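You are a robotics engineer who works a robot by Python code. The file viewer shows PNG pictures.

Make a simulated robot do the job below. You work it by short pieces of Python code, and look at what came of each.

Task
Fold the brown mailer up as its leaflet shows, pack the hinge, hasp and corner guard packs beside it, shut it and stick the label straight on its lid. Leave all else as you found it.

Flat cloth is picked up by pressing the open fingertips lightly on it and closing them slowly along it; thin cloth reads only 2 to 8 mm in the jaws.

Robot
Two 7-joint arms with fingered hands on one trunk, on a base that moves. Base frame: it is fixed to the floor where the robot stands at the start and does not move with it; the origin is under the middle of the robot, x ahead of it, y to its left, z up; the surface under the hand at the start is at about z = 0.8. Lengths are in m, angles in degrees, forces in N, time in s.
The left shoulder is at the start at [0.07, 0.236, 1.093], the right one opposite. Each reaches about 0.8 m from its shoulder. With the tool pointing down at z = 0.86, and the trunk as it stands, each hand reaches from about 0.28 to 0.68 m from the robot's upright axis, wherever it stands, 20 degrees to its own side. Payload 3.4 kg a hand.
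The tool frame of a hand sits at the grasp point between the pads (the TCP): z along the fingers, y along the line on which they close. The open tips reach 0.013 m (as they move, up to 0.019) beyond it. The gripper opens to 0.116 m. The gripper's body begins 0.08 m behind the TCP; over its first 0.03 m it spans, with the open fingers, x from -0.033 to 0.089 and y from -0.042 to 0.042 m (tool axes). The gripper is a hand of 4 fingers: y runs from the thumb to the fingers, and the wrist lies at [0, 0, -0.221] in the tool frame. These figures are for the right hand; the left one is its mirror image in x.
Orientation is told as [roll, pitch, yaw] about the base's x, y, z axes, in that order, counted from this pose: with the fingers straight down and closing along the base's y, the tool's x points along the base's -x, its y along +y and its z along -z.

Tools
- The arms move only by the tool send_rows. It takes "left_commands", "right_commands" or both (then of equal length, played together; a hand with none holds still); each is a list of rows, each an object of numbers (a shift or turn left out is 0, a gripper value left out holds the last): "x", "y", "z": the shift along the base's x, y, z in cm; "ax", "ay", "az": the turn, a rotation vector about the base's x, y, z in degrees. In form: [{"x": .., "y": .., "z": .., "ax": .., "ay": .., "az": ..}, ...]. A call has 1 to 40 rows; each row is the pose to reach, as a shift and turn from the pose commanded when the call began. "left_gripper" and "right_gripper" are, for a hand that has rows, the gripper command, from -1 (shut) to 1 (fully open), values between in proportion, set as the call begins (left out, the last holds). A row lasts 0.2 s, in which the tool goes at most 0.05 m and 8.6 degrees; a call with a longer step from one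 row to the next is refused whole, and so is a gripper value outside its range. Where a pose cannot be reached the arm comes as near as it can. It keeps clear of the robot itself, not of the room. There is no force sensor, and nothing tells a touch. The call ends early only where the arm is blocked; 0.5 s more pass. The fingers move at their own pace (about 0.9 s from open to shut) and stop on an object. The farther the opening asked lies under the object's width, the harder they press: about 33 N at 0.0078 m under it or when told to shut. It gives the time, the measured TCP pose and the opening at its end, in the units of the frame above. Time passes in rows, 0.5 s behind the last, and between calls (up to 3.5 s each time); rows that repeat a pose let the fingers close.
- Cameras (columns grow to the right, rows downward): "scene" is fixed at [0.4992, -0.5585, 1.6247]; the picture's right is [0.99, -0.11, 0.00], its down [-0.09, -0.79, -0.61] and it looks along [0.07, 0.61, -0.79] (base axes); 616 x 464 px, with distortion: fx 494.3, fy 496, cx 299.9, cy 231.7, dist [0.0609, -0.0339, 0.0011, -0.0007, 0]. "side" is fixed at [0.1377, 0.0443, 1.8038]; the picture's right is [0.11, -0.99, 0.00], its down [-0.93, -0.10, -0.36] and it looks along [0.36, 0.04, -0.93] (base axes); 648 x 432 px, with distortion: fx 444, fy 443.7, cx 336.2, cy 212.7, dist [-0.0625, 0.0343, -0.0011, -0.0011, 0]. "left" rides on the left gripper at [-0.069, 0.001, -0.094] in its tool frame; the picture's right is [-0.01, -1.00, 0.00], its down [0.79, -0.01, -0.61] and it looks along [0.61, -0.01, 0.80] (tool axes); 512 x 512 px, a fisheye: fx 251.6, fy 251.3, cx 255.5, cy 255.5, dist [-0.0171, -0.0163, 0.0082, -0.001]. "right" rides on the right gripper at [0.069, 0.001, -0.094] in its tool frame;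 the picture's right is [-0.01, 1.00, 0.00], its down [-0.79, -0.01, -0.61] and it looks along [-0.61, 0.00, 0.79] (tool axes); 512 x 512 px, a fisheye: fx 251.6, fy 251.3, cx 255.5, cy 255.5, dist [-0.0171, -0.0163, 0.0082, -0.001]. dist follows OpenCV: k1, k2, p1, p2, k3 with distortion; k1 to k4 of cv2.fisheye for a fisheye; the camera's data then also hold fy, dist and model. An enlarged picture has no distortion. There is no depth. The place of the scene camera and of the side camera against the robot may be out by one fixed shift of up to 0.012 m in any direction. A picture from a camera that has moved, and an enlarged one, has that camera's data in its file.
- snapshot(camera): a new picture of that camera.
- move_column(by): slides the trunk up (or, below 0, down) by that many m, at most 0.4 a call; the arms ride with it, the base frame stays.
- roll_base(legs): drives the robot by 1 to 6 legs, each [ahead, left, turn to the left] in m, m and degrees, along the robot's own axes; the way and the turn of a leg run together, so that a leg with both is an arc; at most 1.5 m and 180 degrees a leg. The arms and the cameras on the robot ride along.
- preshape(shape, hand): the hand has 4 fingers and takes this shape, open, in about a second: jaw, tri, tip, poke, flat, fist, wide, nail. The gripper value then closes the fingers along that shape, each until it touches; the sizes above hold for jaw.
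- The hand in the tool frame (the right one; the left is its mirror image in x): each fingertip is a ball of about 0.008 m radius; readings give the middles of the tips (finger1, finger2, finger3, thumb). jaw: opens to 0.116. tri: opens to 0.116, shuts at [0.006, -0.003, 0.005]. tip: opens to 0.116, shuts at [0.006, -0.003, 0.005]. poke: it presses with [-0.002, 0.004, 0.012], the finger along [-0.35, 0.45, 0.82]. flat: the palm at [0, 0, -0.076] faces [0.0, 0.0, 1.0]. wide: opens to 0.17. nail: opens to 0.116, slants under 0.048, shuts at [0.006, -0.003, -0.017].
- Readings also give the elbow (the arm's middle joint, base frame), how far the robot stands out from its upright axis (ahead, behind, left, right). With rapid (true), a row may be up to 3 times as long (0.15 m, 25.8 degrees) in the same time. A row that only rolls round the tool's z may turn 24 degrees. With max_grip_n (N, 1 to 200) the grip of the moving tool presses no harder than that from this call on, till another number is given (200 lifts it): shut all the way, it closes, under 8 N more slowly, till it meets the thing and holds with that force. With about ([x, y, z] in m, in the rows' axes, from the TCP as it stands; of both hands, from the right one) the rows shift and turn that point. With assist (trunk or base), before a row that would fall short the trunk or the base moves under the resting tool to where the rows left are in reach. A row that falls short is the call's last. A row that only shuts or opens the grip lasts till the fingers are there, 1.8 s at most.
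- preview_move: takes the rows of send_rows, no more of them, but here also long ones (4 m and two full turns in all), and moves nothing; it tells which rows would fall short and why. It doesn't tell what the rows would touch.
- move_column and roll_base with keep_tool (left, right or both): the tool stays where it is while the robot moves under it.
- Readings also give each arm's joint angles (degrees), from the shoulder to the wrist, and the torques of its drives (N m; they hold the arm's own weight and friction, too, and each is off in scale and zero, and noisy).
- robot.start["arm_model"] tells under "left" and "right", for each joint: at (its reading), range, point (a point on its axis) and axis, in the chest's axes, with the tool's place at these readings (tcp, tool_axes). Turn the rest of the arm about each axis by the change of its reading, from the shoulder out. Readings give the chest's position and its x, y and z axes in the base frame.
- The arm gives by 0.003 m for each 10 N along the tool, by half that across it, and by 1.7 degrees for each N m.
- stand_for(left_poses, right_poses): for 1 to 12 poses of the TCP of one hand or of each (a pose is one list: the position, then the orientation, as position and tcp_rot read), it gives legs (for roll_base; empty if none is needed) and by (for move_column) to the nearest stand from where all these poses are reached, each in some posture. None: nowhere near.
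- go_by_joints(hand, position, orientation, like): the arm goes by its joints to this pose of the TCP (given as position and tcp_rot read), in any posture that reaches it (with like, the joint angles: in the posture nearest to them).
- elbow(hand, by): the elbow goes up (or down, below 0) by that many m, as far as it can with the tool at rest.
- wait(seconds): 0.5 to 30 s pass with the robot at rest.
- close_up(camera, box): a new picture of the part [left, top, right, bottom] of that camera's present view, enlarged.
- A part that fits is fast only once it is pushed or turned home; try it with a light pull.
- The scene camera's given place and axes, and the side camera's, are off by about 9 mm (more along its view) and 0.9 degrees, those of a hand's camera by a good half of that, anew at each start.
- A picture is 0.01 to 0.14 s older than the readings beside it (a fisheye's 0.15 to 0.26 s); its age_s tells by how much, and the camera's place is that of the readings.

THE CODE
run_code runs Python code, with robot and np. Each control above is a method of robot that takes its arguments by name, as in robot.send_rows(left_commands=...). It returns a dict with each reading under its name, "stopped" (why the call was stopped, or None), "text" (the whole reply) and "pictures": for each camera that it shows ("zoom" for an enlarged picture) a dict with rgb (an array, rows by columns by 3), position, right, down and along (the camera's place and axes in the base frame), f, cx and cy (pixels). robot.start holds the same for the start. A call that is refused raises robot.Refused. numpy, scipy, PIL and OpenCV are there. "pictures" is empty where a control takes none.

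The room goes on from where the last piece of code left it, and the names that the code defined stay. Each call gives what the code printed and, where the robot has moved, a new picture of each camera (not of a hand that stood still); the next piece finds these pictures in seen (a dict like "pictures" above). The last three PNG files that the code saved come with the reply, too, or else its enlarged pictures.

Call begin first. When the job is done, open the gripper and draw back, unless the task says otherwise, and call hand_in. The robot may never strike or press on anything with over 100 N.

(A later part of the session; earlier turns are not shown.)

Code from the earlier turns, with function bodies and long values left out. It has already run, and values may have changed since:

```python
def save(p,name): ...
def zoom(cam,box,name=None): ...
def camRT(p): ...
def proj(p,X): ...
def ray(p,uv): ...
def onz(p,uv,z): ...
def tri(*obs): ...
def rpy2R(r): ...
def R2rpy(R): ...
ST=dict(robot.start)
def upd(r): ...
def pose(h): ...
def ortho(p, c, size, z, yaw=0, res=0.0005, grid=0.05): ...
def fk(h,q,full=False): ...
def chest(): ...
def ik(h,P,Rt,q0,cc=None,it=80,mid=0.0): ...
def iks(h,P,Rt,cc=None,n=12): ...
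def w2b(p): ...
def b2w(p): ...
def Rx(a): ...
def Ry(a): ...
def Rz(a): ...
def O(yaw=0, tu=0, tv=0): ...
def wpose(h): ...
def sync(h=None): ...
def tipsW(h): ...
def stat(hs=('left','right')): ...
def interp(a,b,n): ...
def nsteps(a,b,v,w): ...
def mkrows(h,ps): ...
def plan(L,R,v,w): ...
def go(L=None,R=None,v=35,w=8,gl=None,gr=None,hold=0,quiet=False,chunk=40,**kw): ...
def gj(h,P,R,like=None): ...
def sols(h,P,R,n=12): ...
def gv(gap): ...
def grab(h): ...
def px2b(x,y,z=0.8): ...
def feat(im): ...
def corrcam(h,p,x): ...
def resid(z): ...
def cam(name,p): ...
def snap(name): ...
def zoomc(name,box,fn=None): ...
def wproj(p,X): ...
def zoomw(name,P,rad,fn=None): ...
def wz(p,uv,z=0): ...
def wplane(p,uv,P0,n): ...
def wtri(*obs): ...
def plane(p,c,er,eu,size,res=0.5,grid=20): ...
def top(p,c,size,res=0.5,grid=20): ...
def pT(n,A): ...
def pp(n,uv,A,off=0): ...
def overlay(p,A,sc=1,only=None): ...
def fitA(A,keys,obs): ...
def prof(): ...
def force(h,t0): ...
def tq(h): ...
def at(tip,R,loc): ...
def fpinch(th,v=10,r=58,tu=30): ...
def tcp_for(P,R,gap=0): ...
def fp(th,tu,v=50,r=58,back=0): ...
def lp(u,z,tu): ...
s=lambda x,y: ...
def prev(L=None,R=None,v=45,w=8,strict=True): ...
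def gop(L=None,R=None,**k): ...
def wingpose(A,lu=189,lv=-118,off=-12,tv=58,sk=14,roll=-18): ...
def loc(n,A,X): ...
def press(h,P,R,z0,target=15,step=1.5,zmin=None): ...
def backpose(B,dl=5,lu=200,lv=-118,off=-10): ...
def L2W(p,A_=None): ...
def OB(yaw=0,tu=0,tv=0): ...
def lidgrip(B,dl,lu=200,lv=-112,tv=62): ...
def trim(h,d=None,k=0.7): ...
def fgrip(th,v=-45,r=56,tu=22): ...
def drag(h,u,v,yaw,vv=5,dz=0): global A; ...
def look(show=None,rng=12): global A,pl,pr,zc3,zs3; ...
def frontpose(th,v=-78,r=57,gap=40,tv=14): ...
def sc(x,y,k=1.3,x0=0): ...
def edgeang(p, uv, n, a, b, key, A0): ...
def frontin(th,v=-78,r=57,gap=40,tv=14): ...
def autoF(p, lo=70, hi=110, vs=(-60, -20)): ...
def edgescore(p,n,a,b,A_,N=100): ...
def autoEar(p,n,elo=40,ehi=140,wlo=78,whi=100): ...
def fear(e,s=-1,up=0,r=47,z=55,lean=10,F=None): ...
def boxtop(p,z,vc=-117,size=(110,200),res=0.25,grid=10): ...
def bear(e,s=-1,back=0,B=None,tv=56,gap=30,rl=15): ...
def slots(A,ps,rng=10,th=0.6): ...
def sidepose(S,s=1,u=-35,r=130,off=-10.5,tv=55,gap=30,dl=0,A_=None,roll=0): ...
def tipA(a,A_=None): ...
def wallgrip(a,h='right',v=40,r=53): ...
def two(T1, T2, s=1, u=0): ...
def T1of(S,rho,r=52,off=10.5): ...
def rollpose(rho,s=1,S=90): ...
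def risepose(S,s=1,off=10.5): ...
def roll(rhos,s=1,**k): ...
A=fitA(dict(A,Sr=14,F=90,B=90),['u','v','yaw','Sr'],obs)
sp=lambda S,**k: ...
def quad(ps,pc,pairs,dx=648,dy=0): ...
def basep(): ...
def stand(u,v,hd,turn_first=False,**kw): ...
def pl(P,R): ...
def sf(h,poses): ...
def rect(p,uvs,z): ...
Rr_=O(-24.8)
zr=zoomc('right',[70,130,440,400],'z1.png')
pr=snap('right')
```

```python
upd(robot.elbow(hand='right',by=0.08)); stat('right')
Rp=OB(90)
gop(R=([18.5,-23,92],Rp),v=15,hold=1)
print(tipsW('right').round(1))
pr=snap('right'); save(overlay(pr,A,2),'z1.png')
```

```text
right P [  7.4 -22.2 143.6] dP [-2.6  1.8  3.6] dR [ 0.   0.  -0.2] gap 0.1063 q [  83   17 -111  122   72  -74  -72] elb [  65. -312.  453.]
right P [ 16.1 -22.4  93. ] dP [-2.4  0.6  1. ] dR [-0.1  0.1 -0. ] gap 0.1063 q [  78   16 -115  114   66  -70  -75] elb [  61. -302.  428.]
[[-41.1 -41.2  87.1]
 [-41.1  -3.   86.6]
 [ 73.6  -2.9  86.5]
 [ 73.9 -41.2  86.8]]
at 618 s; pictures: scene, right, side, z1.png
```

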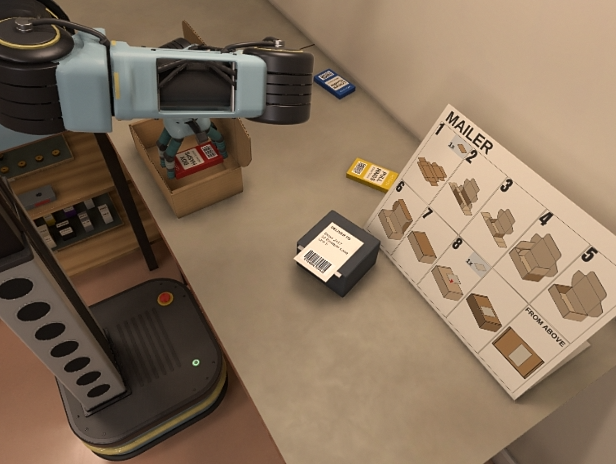

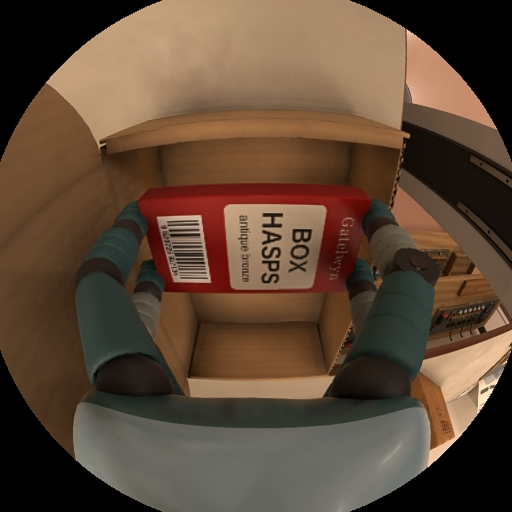

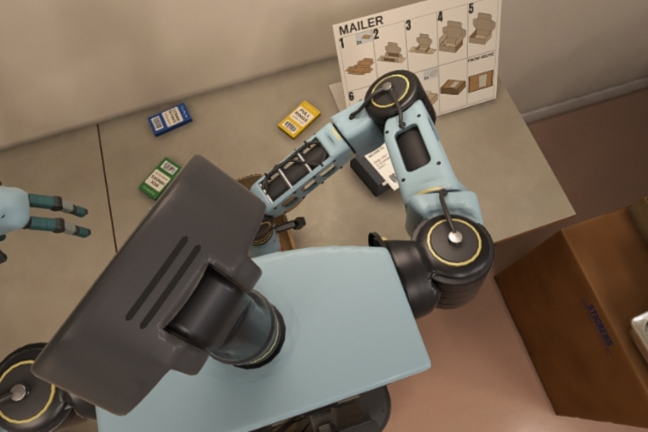

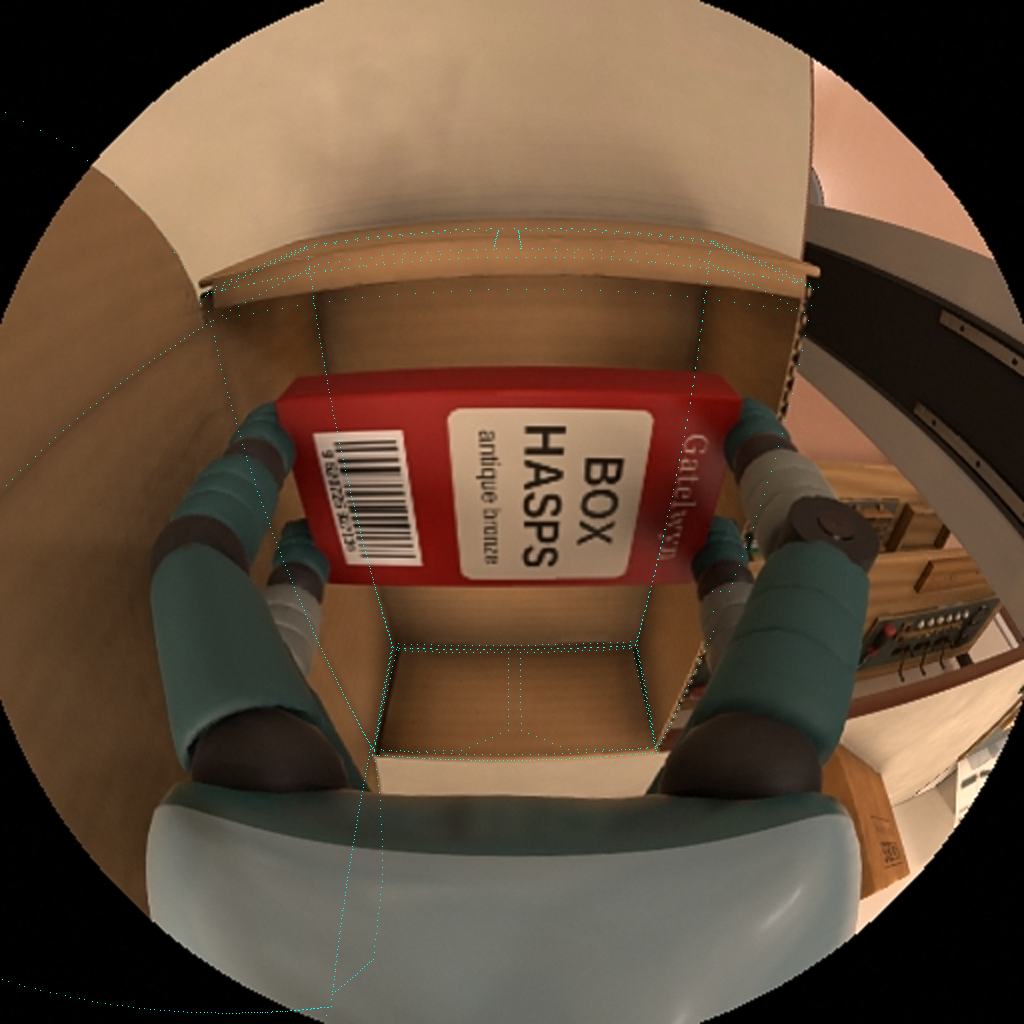

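```python
go(R=([20.5,-23,30],Rp),v=12,hold=1); print(tipsW('right').round(1))
t0=tq('right'); z=30
while z>10:
    z-=(4 if z>20 else 1); go(R=([20.5,-23,z],Rp),quiet=True); f=force('right',t0); tz=tipsW('right')[:,2].mean()
    if tz<8.8 or f[2]>4: break
print(z,f.round(1),tipsW('right').round(1))
```

```text
right P [ 18.8 -23.   30.9] dP [-1.7  0.   0.9] dR [-0.1  0.1 -0. ] gap 0.1063 q [  71   13 -119  105   61  -65  -77] elb [  54. -292.  396.]
[[-38.4 -41.8  25. ]
 [-38.4  -3.6  24.5]
 [ 76.3  -3.5  24.4]
 [ 76.6 -41.8  24.7]]
12 [ 0.8 -2.   7.1] [[-39.  -41.4   9.6]
 [-37.9  -3.3   9.7]
 [ 76.9  -3.    9.8]
 [ 77.3 -41.3  10.1]]
at 625 s; pictures: scene, right, side
```

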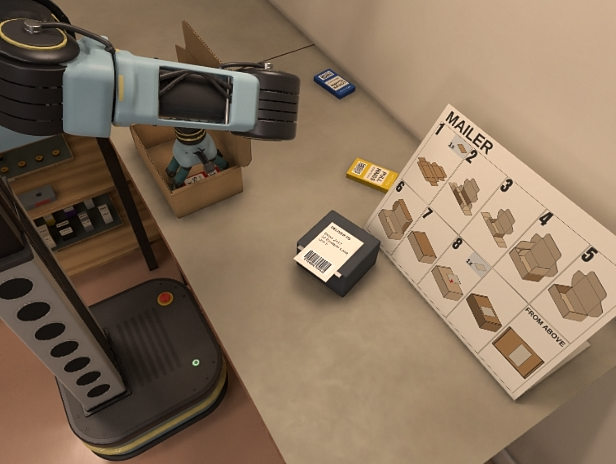

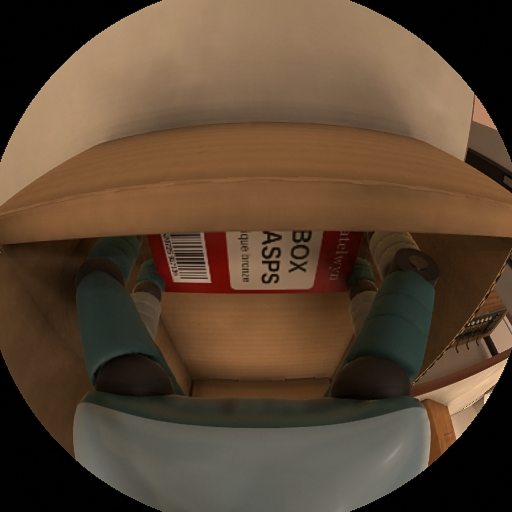

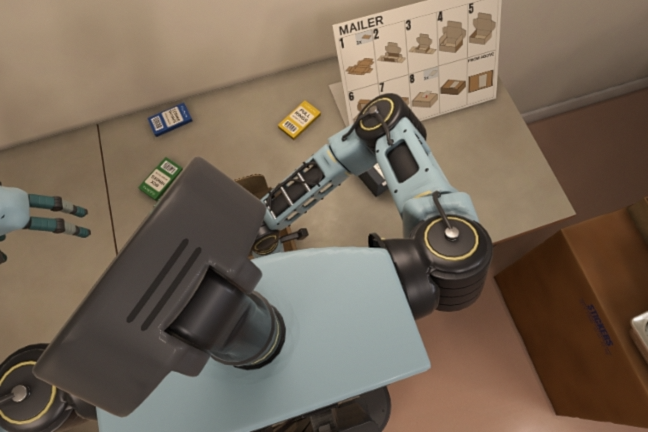

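```python
go(R=([20,-23,13.5],Rp),quiet=True)
go(gr=gv(109),hold=3); print(tipsW('right').round(1))
go(R=([19.5,-23,30],Rp),v=6,quiet=True); print(tipsW('right').round(1))
go(R=([18.5,-23,125],Rp),v=20,hold=1)
pr=snap('right'); save(overlay(pr,A,2),'z1.png')
```

```text
right P [ 18.3 -21.7  16.6] dP [-1.7  1.3  3.1] dR [-0.1  0.   0.1] gap 0.1109 q [  70   12 -121  103   60  -63  -77] elb [  50. -285.  392.]
[[-42.9 -40.8  10.4]
 [-41.6  -1.8  11. ]
 [ 79.2  -2.7  10.4]
 [ 78.6 -41.1  10.6]]
[[-39.  -41.7  25.8]
 [-38.8  -4.5  24.9]
 [ 80.6  -3.7  24.5]
 [ 80.4 -42.1  24.9]]
right P [ 18.3 -23.1 124.7] dP [-0.2 -0.1 -0.3] dR [0.  0.  0.1] gap 0.1094 q [  81   17 -112  118   70  -73  -74] elb [  68. -310.  448.]
at 630 s; pictures: scene, right, side, z1.png
```

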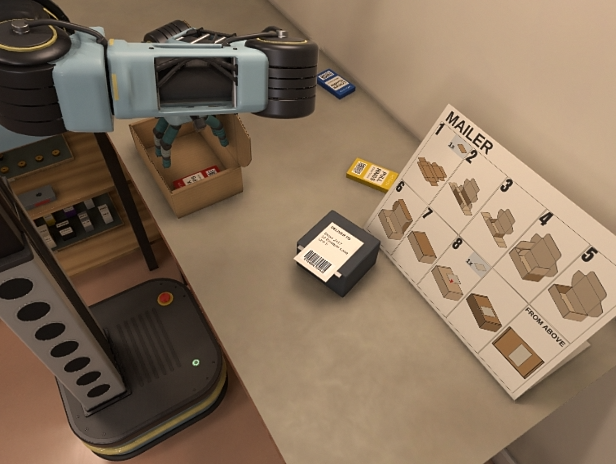

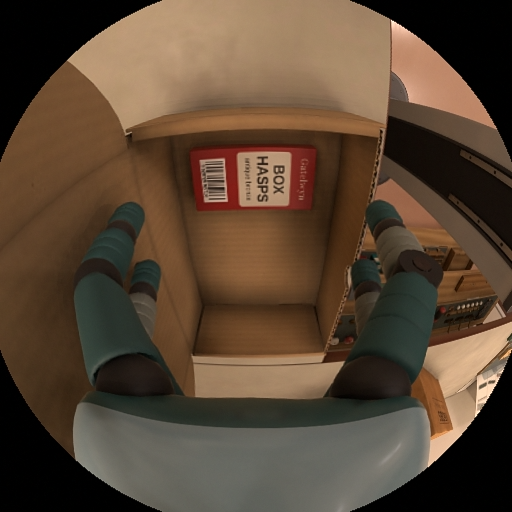

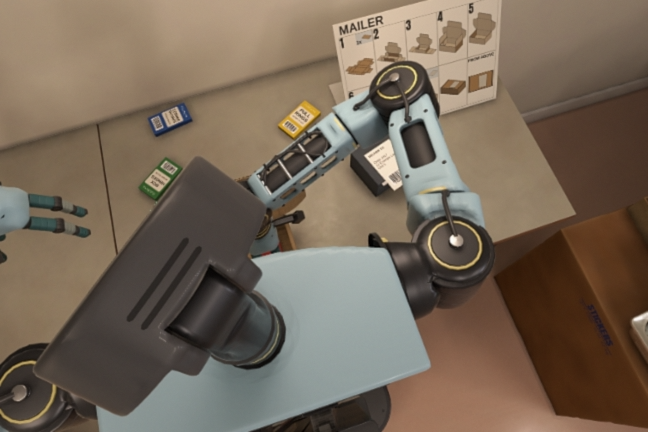

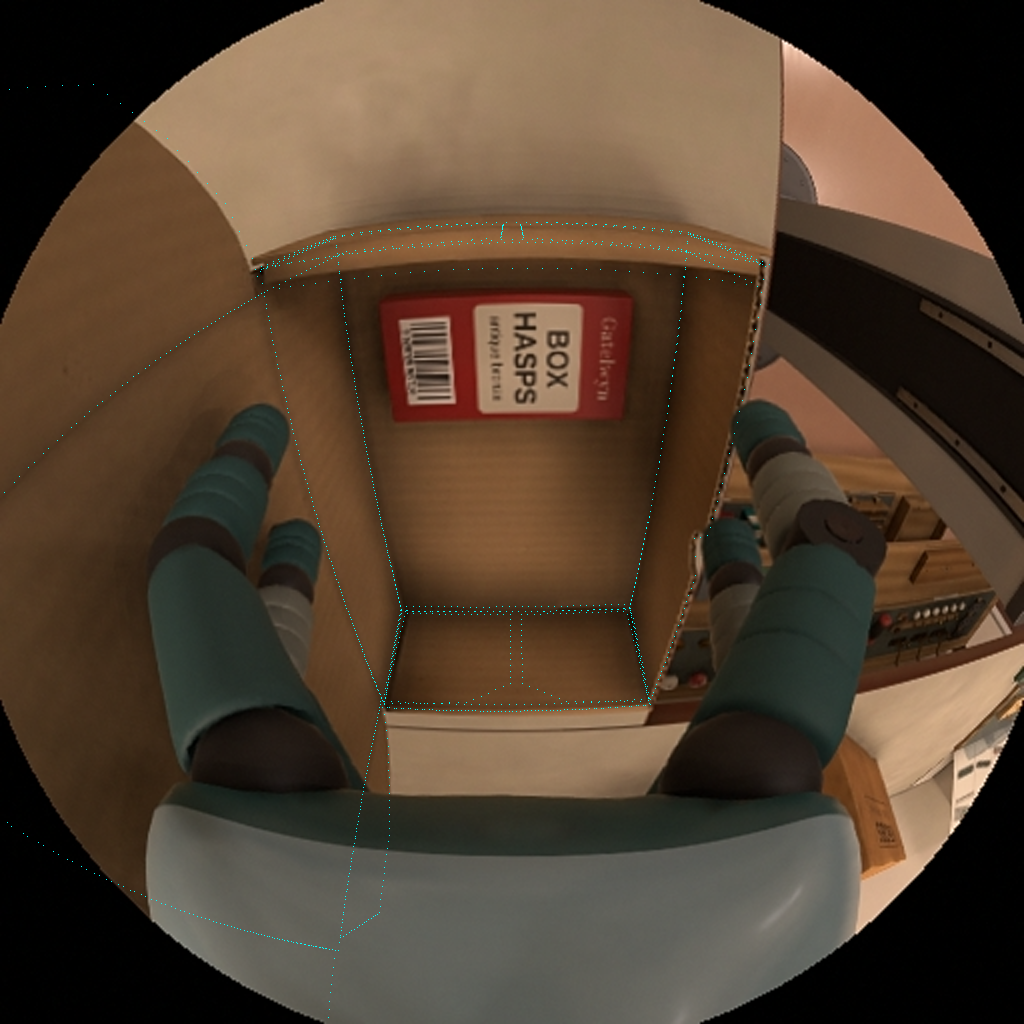

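```python
gop(R=[([5,-60,160],Rp),([-10,-290,200],O(80)),([-10,-320,330],O(30))],gr=1,v=35)
upd(robot.move_column(by=-0.08)); sync(); print(b2w(ST['chest position']).round())
Rg=O(217.7)
gop(L=[([200,300,290],O(200)),([300,215,200],Rg),([311,189,100],Rg)],hold=1)
zl=zoomw('left',[313,188,10],85,'z1.png')
```

```text
PREVIEW(15): right hand would fall short: row 6, 7, 8, 9, 10, 11, 12, 13, 14, 15 (row 6: joint 4 at its end (1 is at the shoulder); short by 0.04 m and 2.0 degrees; the last pose is in reach with the trunk moved by -0.1 m; with assist the robot looks for a place from which the rows are in reach)
Traceback (most recent call last):
  File "code127", line 2, in <module>
    gop(R=[([5,-60,160],Rp),([-10,-290,200],O(80)),([-10,-320,330],O(30))],gr=1,v=35)
    ~~~^^^^^^^^^^^^^^^^^^^^^^^^^^^^^^^^^^^^^^^^^^^^^^^^^^^^^^^^^^^^^^^^^^^^^^^^^^^^^^
  File "code39", line 12, in gop
    prev(L,R); return go(L,R,**k)
    ~~~~^^^^^
  File "code39", line 8, in prev
    if strict: raise RuntimeError('preview')
               ^^^^^^^^^^^^^^^^^^^^^^^^^^^^^
RuntimeError: preview
at 630 s; pictures: scene, side
```

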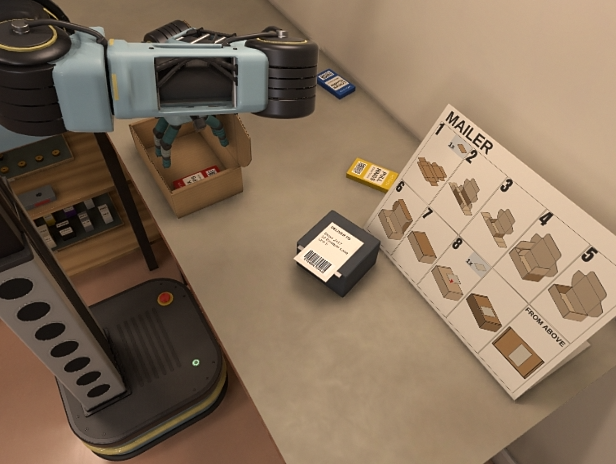

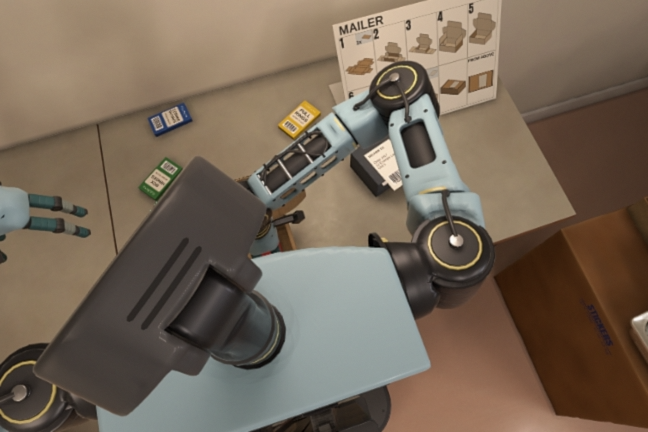

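```python
gop(R=[([10,-60,135],Rp),([10,-260,140],O(90)),([70,-320,200],O(50)),([70,-320,340],O(10))],v=35)
go(gr=1,quiet=True)
upd(robot.move_column(by=-0.08)); sync(); print(b2w(ST['chest position']).round())
Rg=O(217.7)
gop(L=[([200,300,290],O(200)),([300,215,200],Rg),([311,189,100],Rg)],hold=1)
zl=zoomw('left',[313,188,10],85,'z1.png')
```

```text
right P [  68.2 -319.7  340.4] dP [-1.8  0.3  0.4] dR [ 0.2 -0.3  0.3] gap 0.1094 q [108  86 -94 134 100 -99 -53] elb [-155. -521.  509.]
[-265.  -15.  416.]
left P [309.3 187.   98.2] dP [-1.7 -2.  -1.8] dR [0.2 0.1 0. ] gap 0.1158 q [ 76  32 -84  67  79 -84 -16] elb [ 47. 341. 363.]
at 641 s; pictures: scene, right, left, side, z1.png
```

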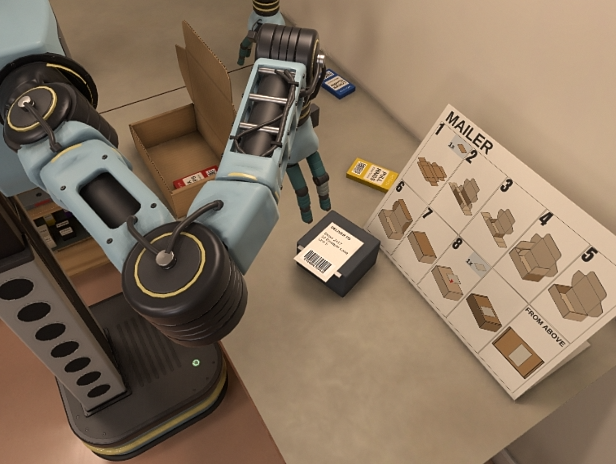

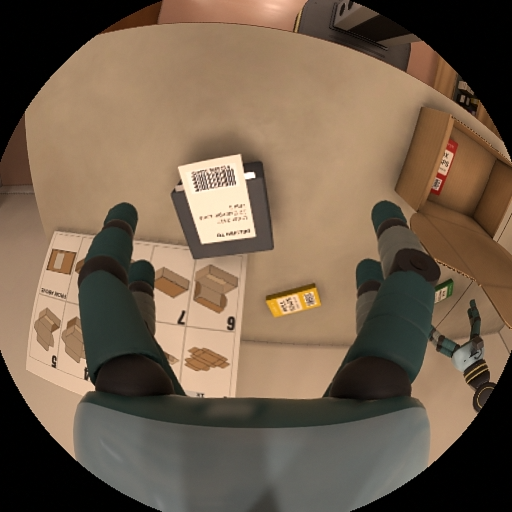

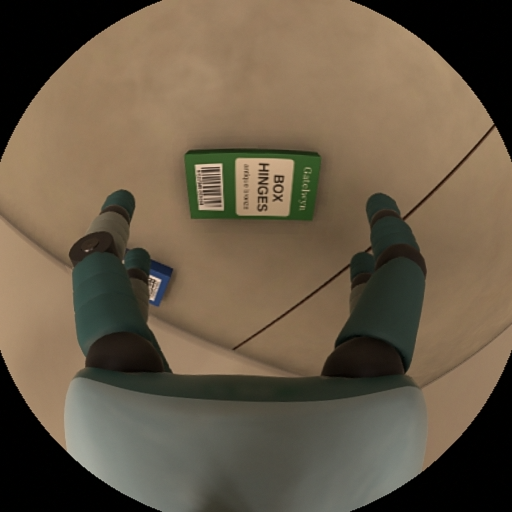

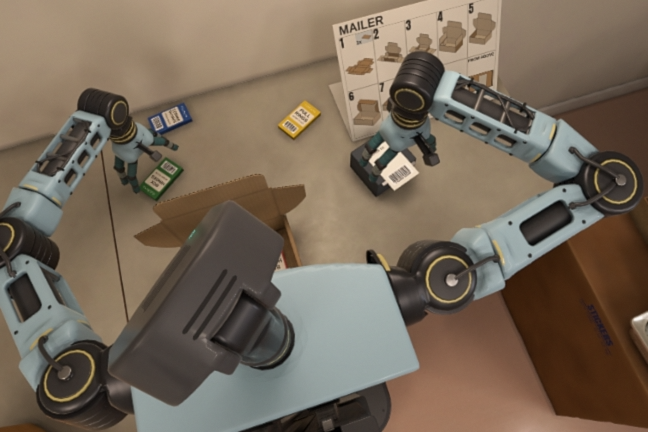

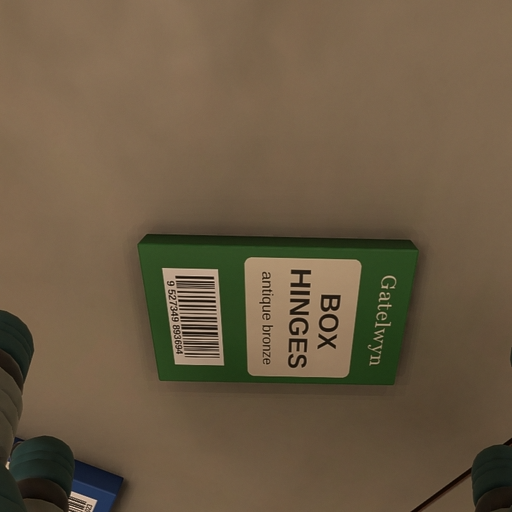

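```python
c,a,C=rect(zl,[(138,244),(419,250),(395,385),(159,380)],10); print(C.round(1))
print(wz(zl,(146,235),-2.7).round(1),wz(zl,(412,241),-2.7).round(1))
Rg=O((a-90)%360); print((a-90)%360)
gop(L=([c[0],c[1],32],Rg),v=20,hold=2)
print(tipsW('left').round(1))
zl=zoomc('left',[70,130,440,400],'z1.png')
```

```text
z 10 c [313.9 195.   10. ] L 104.6 W 57.3 dir 127.7 38.0
[[323.3 136.3  10. ]
 [259.4 218.5  10. ]
 [304.4 254.3  10. ]
 [368.6 171.   10. ]]
[323.2 136.3  -2.7] [259.3 218.6  -2.7]
37.732908488620666
PREVIEW(23): left hand would fall short: row 20, 21, 22, 23 (row 20: joint 7 at its end (1 is at the shoulder); short by 0.002 m and 4.0 degrees; another posture of the arm reaches the last pose; with assist the robot looks for a place from which the rows are in reach)
Traceback (most recent call last):
  File "code129", line 5, in <module>
    gop(L=([c[0],c[1],32],Rg),v=20,hold=2)
    ~~~^^^^^^^^^^^^^^^^^^^^^^^^^^^^^^^^^^^
  File "code39", line 12, in gop
    prev(L,R); return go(L,R,**k)
    ~~~~^^^^^
  File "code39", line 8, in prev
    if strict: raise RuntimeError('preview')
               ^^^^^^^^^^^^^^^^^^^^^^^^^^^^^
RuntimeError: preview
at 641 s; pictures: scene, side
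```

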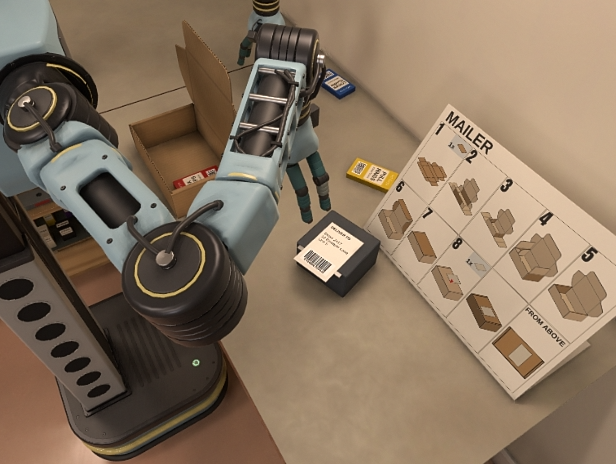

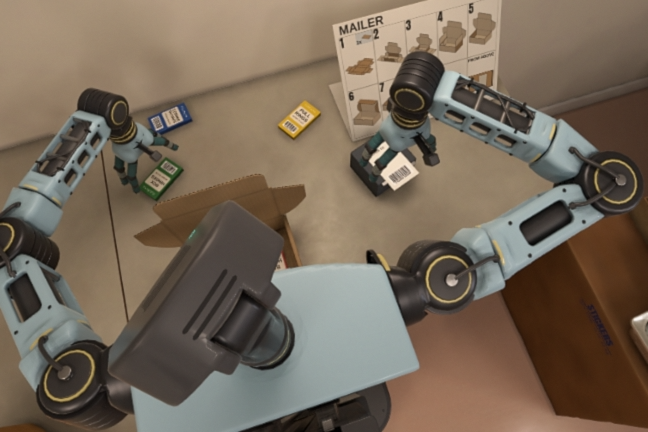

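```python
Rg=O(217.8)
gop(L=([c[0]+1,c[1]+1,32],Rg),v=20,hold=2)
print(tipsW('left').round(1))
zl=zoomc('left',[70,130,440,400],'z1.png')
```

```text
left P [315.1 196.7  31.2] dP [ 0.1  0.7 -0.8] dR [ 0.1  0.2 -0.1] gap 0.1158 q [ 69  28 -85  57  77 -76 -22] elb [ 46. 320. 332.]
[[341.4 131.8  25.6]
 [370.5 155.4  26.5]
 [289.6 260.4  26.1]
 [259.8 237.3  26. ]]
at 642 s; pictures: scene, left, side, z1.png
```

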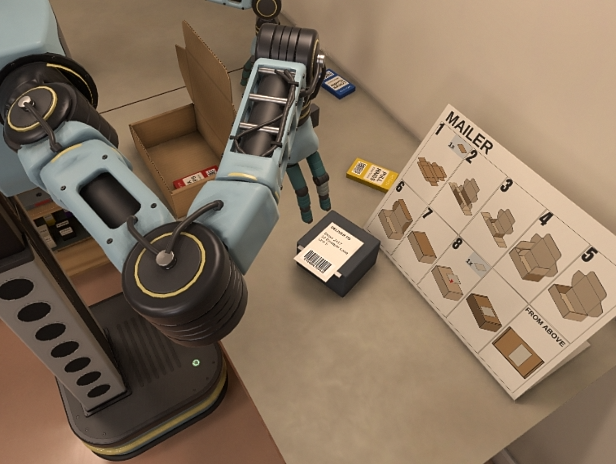

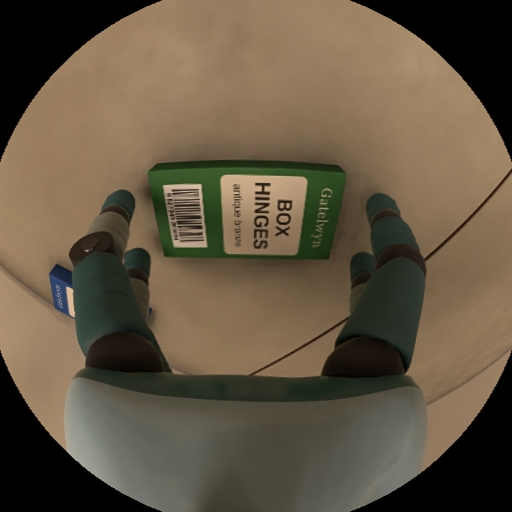

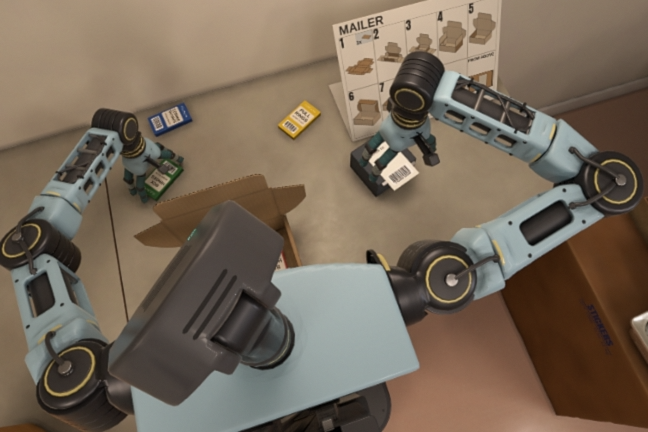

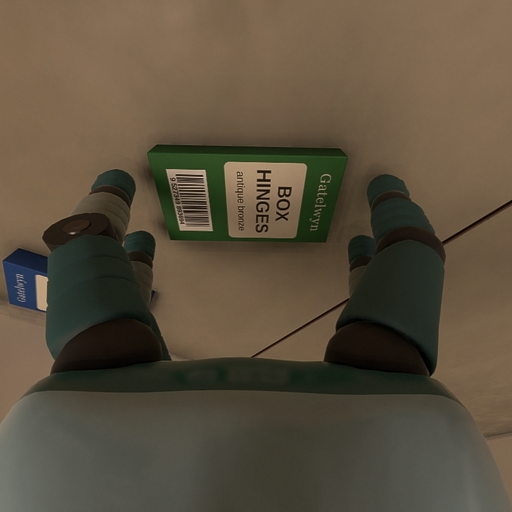

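```python
c,a,C=rect(zl,[(148,152),(348,157),(326,242),(170,239)],10)
def down(h,uv,R,z0,tipz,fmax=4,zmin=5,big=20):
    kw=lambda p:{('L' if h=='left' else 'R'):p}
    go(**kw(([uv[0],uv[1],z0],R)),v=10,hold=1,quiet=True); t0=tq(h); z=z0
    while z>zmin:
        tz=tipsW(h)[:,2].min(); z-=(3 if tz>tipz+6 else 1); go(**kw(([uv[0],uv[1],z],R)),quiet=True); f=force(h,t0); tz=tipsW(h)[:,2].min()
        if tz<tipz or f[2]>fmax: break
    print('down',h,'z',z,'f',f.round(1),'tips',tipsW(h).round(1).tolist()); return z
zg=down('left',c,Rg,20,6.3)
```

```text
z 10 c [314.2 192.3  10. ] L 101.6 W 55.7 dir 127.6 37.6
down left z 10 f [-0.2 -0.   2.7] tips [[339.5, 128.4, 6.0], [370.1, 151.3, 6.8], [289.2, 256.3, 6.1], [259.4, 233.2, 5.9]]
at 646 s; pictures: scene, left, side
```

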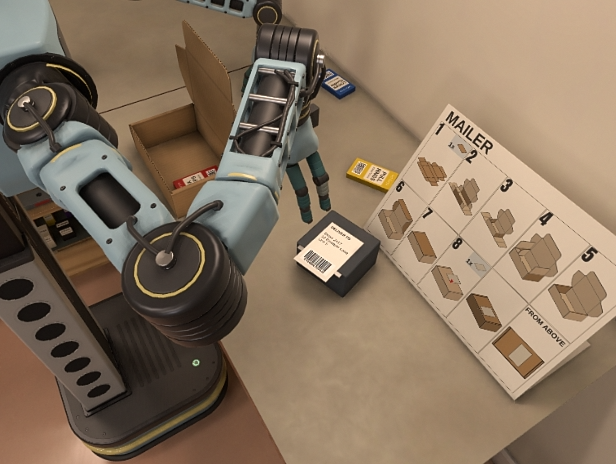

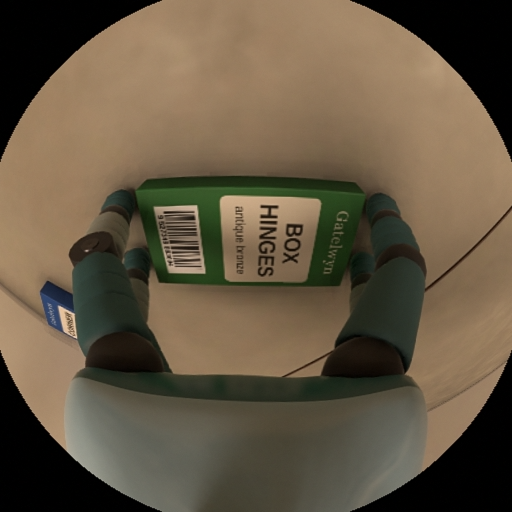

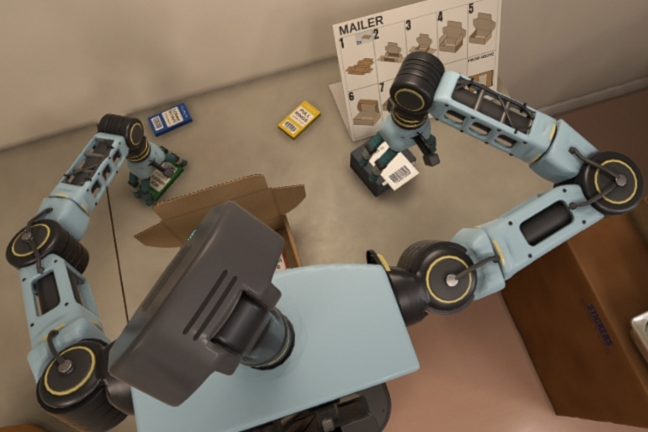

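```python
go(L=([c[0],c[1],zg+0.5],Rg),quiet=True)
go(gl=gv(90),hold=4,max_grip_n=15)
go(L=([c[0],c[1],50],Rg),v=8,hold=1)
zs=zoomw('side',[314,192,40],110,'z2.png')
```

```text
left P [315.3 192.3  12.3] dP [1.  0.  1.8] dR [ 0.1 -0.  -0.2] gap 0.1067 q [ 68  26 -85  54  76 -74 -23] elb [ 47. 313. 324.]
left P [315.4 192.2  49.6] dP [ 1.2 -0.2 -0.4] dR [ 0.2  0.1 -0.1] gap 0.1067 q [ 70  29 -84  60  76 -79 -20] elb [ 47. 325. 337.]
at 649 s; pictures: scene, left, side, z2.png
```

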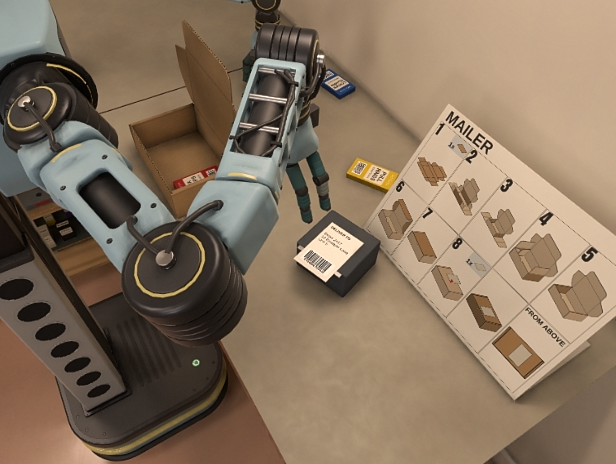

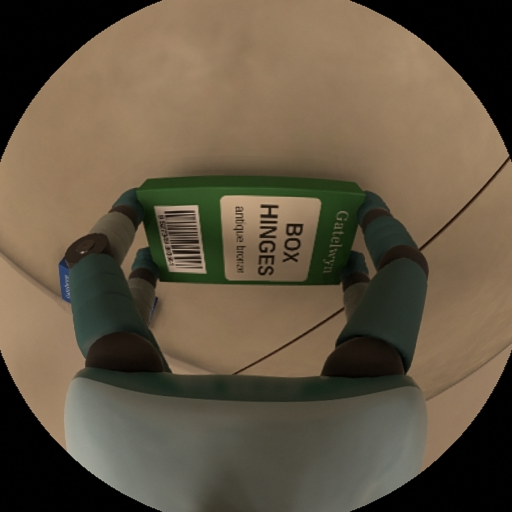

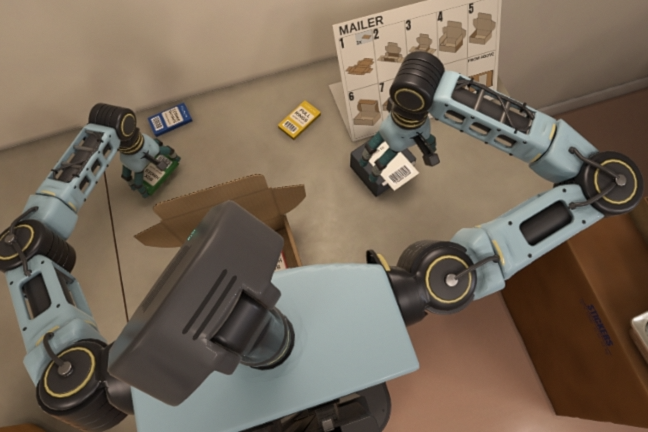

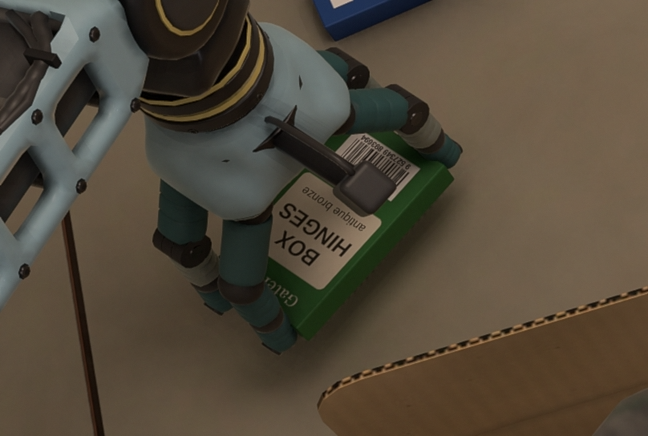

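```python
gop(L=([260,345,50],O(160)),v=25)
upd(robot.move_column(by=0.10)); sync(); print(b2w(ST['chest position']).round())
Rp=OB(90)
gop(L=[([100,350,140],O(105)),([8,330,130],Rp),([10,103,125],Rp),([18.5,103,92],Rp)],v=25,hold=1)
print(tipsW('left').round(1))
pr=snap('left'); save(overlay(pr,A,2),'z1.png')
```

```text
left P [262.1 346.7  47.6] dP [ 2.1  1.7 -2.4] dR [ 0.2  0.2 -0. ] gap 0.1067 q [ 69  54 -86  74  81 -74 -89] elb [-25. 426. 360.]
[-264.  -14.  520.]
left P [19.2 99.2 92.3] dP [ 0.7 -3.8  0.3] dR [-0.1  0.2 -0.2] gap 0.1065 q [ 54  45 -98 125  50 -79 -94] elb [-21. 392. 390.]
[[-38.8 119.9  85.7]
 [-39.2  80.7  87.3]
 [ 76.2  80.2  85.7]
 [ 77.2 117.7  86.6]]
at 658 s; pictures: scene, right, left, side, z1.png
```

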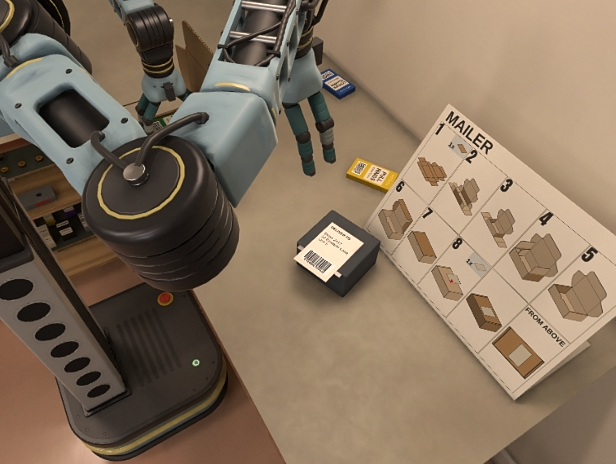

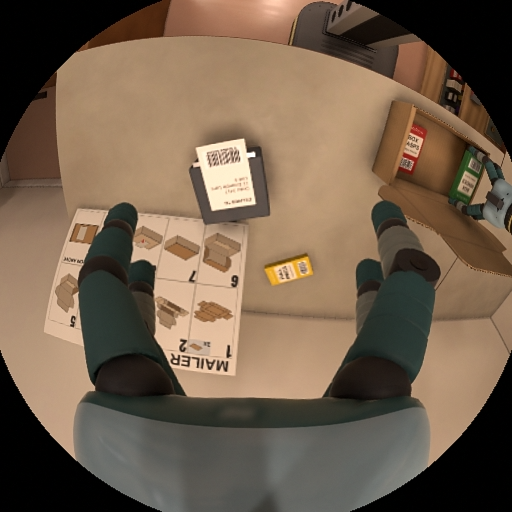

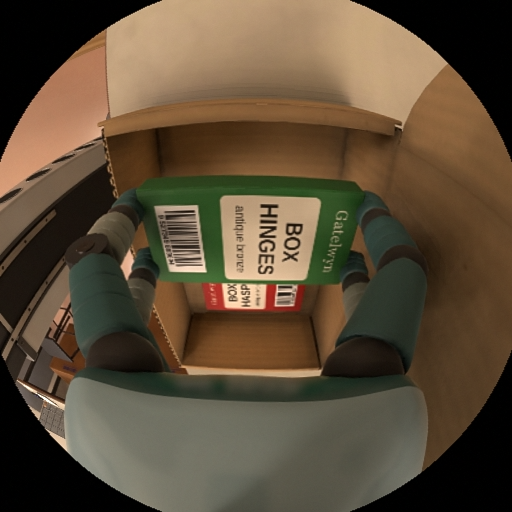

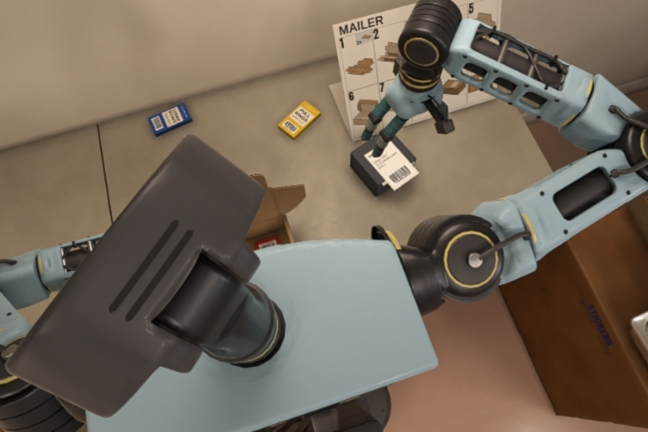

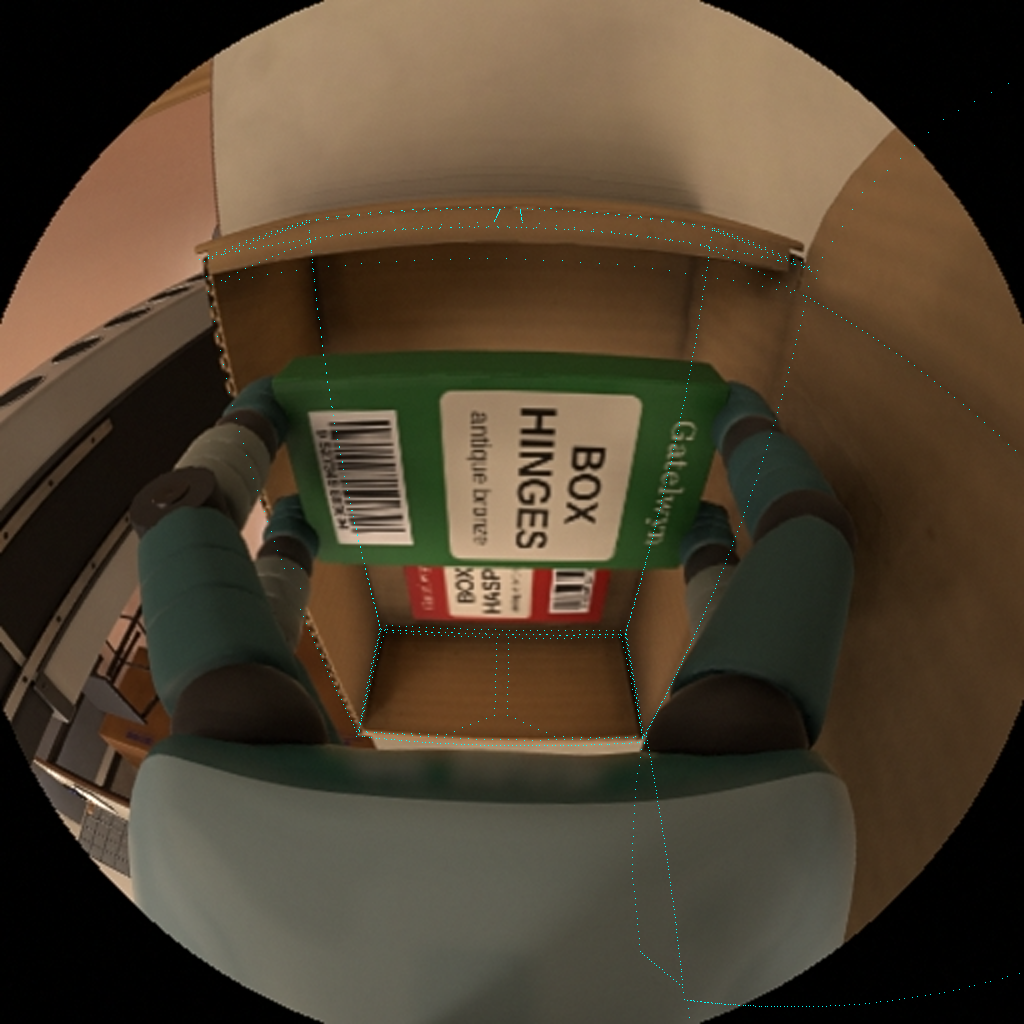

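```python
go(L=([18,104,30],Rp),v=12,hold=1); print(tipsW('left').round(1))
P=wpose('left')[0]; uv=np.array([18,104])+0.8*(np.array([18.8,102.5])-P[:2]); print(uv)
zz=down('left',uv,Rp,24,8.8)
zl=zoomc('left',[70,130,440,400],'z1.png')
```

```text
left P [ 17.9 104.2  30.7] dP [-0.1  0.2  0.7] dR [-0.1  0.1 -0.2] gap 0.1065 q [  49   42 -102  115   44  -71  -96] elb [-31. 382. 370.]
[[-40.1 124.9  24. ]
 [-40.6  85.7  25.6]
 [ 74.8  85.2  24.2]
 [ 75.9 122.7  25.1]]
[ 18.7337 102.6128]
down left z 12 f [0.6 0.5 6.9] tips [[-38.1, 122.4, 10.1], [-38.6, 83.2, 11.9], [76.8, 82.7, 10.9], [77.8, 120.2, 11.6]]
at 665 s; pictures: scene, left, side, z1.png
```

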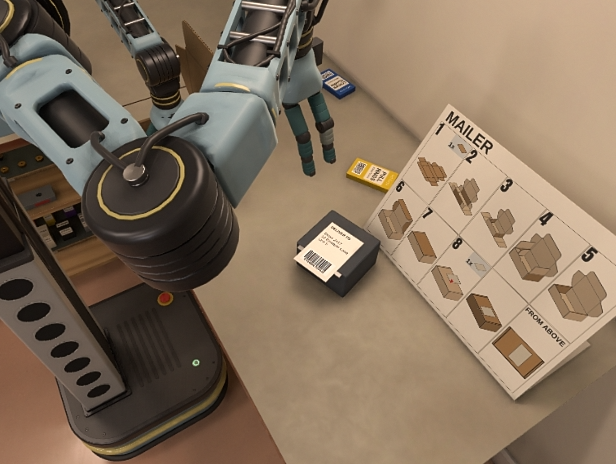

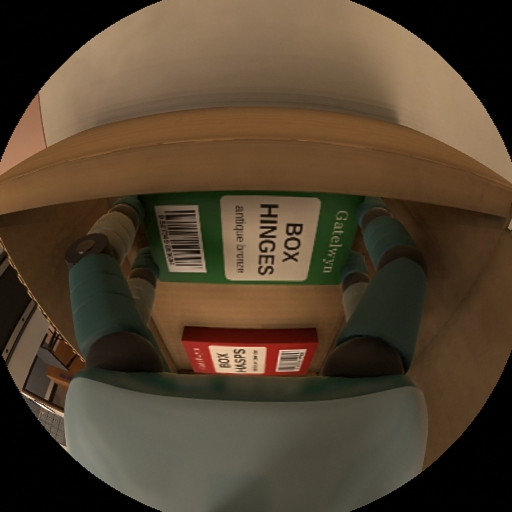

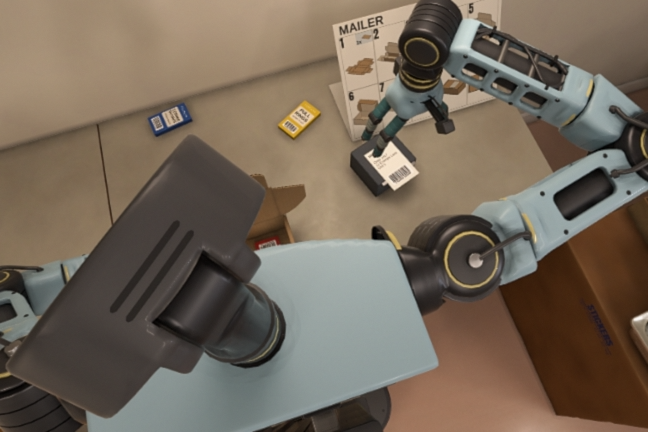

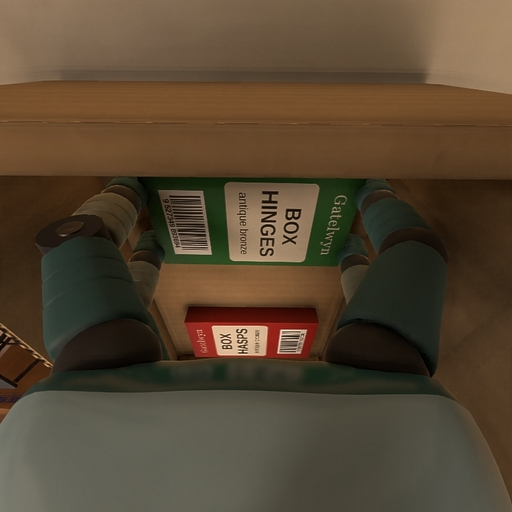

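```python
go(L=([18,102.6,zz+1.5],Rp),quiet=True)
go(gl=gv(110),hold=3); print(tipsW('left').round(1))
go(L=([18,102.6,30],Rp),v=6,quiet=True); print(tipsW('left').round(1))
go(L=([17.5,103,125],Rp),v=20,hold=1)
pr=snap('left'); zl=zoomc('left',[140,110,370,340],'z1.png')
```

```text
left P [ 19.1 102.   15.7] dP [ 1.1 -0.6  2.2] dR [-0.2 -0.1 -0.3] gap 0.1111 q [  48   40 -102  112   43  -69  -96] elb [-31. 377. 361.]
[[-40.3 122.2   9.3]
 [-42.5  83.7   9.3]
 [ 79.5  82.2  10.1]
 [ 80.4 121.3   9.5]]
[[-42.8 121.9  25.1]
 [-43.   84.4  24. ]
 [ 77.9  83.5  24.5]
 [ 78.1 121.4  24.6]]
left P [ 17.8 102.6 124.7] dP [ 0.3 -0.4 -0.3] dR [-0.2  0.  -0.3] gap 0.1086 q [ 58  47 -97 130  53 -81 -93] elb [-20. 399. 407.]
at 669 s; pictures: scene, left, side, z1.png
```

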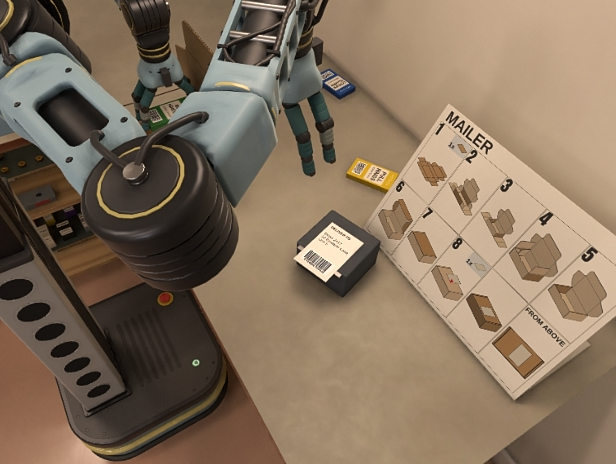

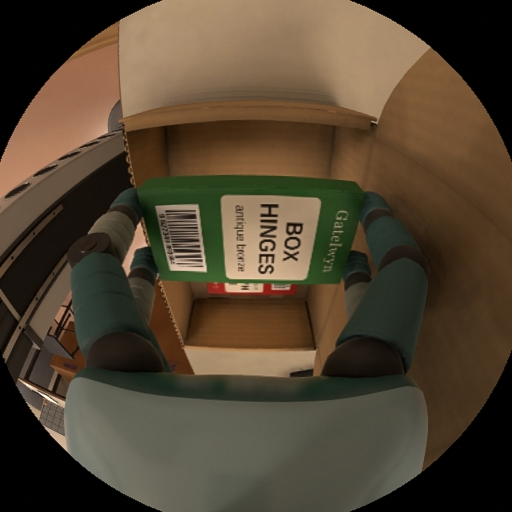

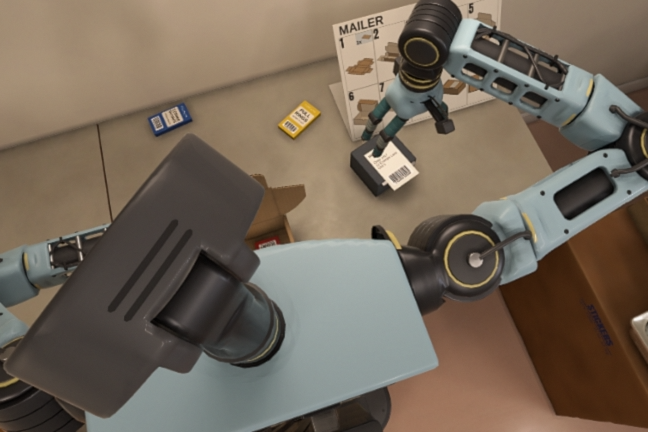

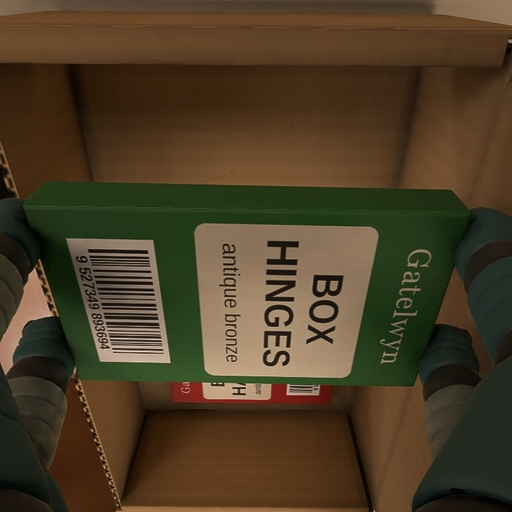

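```python
go(L=([17.8,103,28],Rp),v=12,hold=1,quiet=True)
zz=down('left',[17.8,102.8],Rp,22,9.3,fmax=3)
go(L=([17.8,102.8,zz+1],Rp),quiet=True)
go(gl=gv(115),hold=4); print(tipsW('left').round(1))
go(L=([17.8,102.8,34],Rp),v=6,hold=1); print(tipsW('left').round(1))
```

```text
down left z 15 f [-0.5  0.6  3.3] tips [[-39.5, 122.4, 12.0], [-40.7, 84.4, 11.9], [79.5, 83.5, 12.2], [79.6, 121.3, 12.2]]
left P [ 18.2 101.1  16.2] dP [ 0.4 -1.7  0.2] dR [-0.2  0.  -0.3] gap 0.1133 q [  48   40 -102  112   43  -69  -96] elb [-26. 374. 365.]
[[-43.6 120.6  10.3]
 [-44.3  83.1   9.4]
 [ 80.5  81.6   9.7]
 [ 81.  119.5   9.7]]
left P [ 18.4 102.1  34.1] dP [ 0.6 -0.7  0.1] dR [-0.2  0.3 -0.3] gap 0.1151 q [  50   42 -102  115   44  -71  -96] elb [-27. 383. 373.]
[[-46.7 121.9  29.4]
 [-46.7  83.8  29. ]
 [ 82.5  83.4  29.1]
 [ 83.4 119.7  28.2]]
at 679 s; pictures: scene, left, side
```

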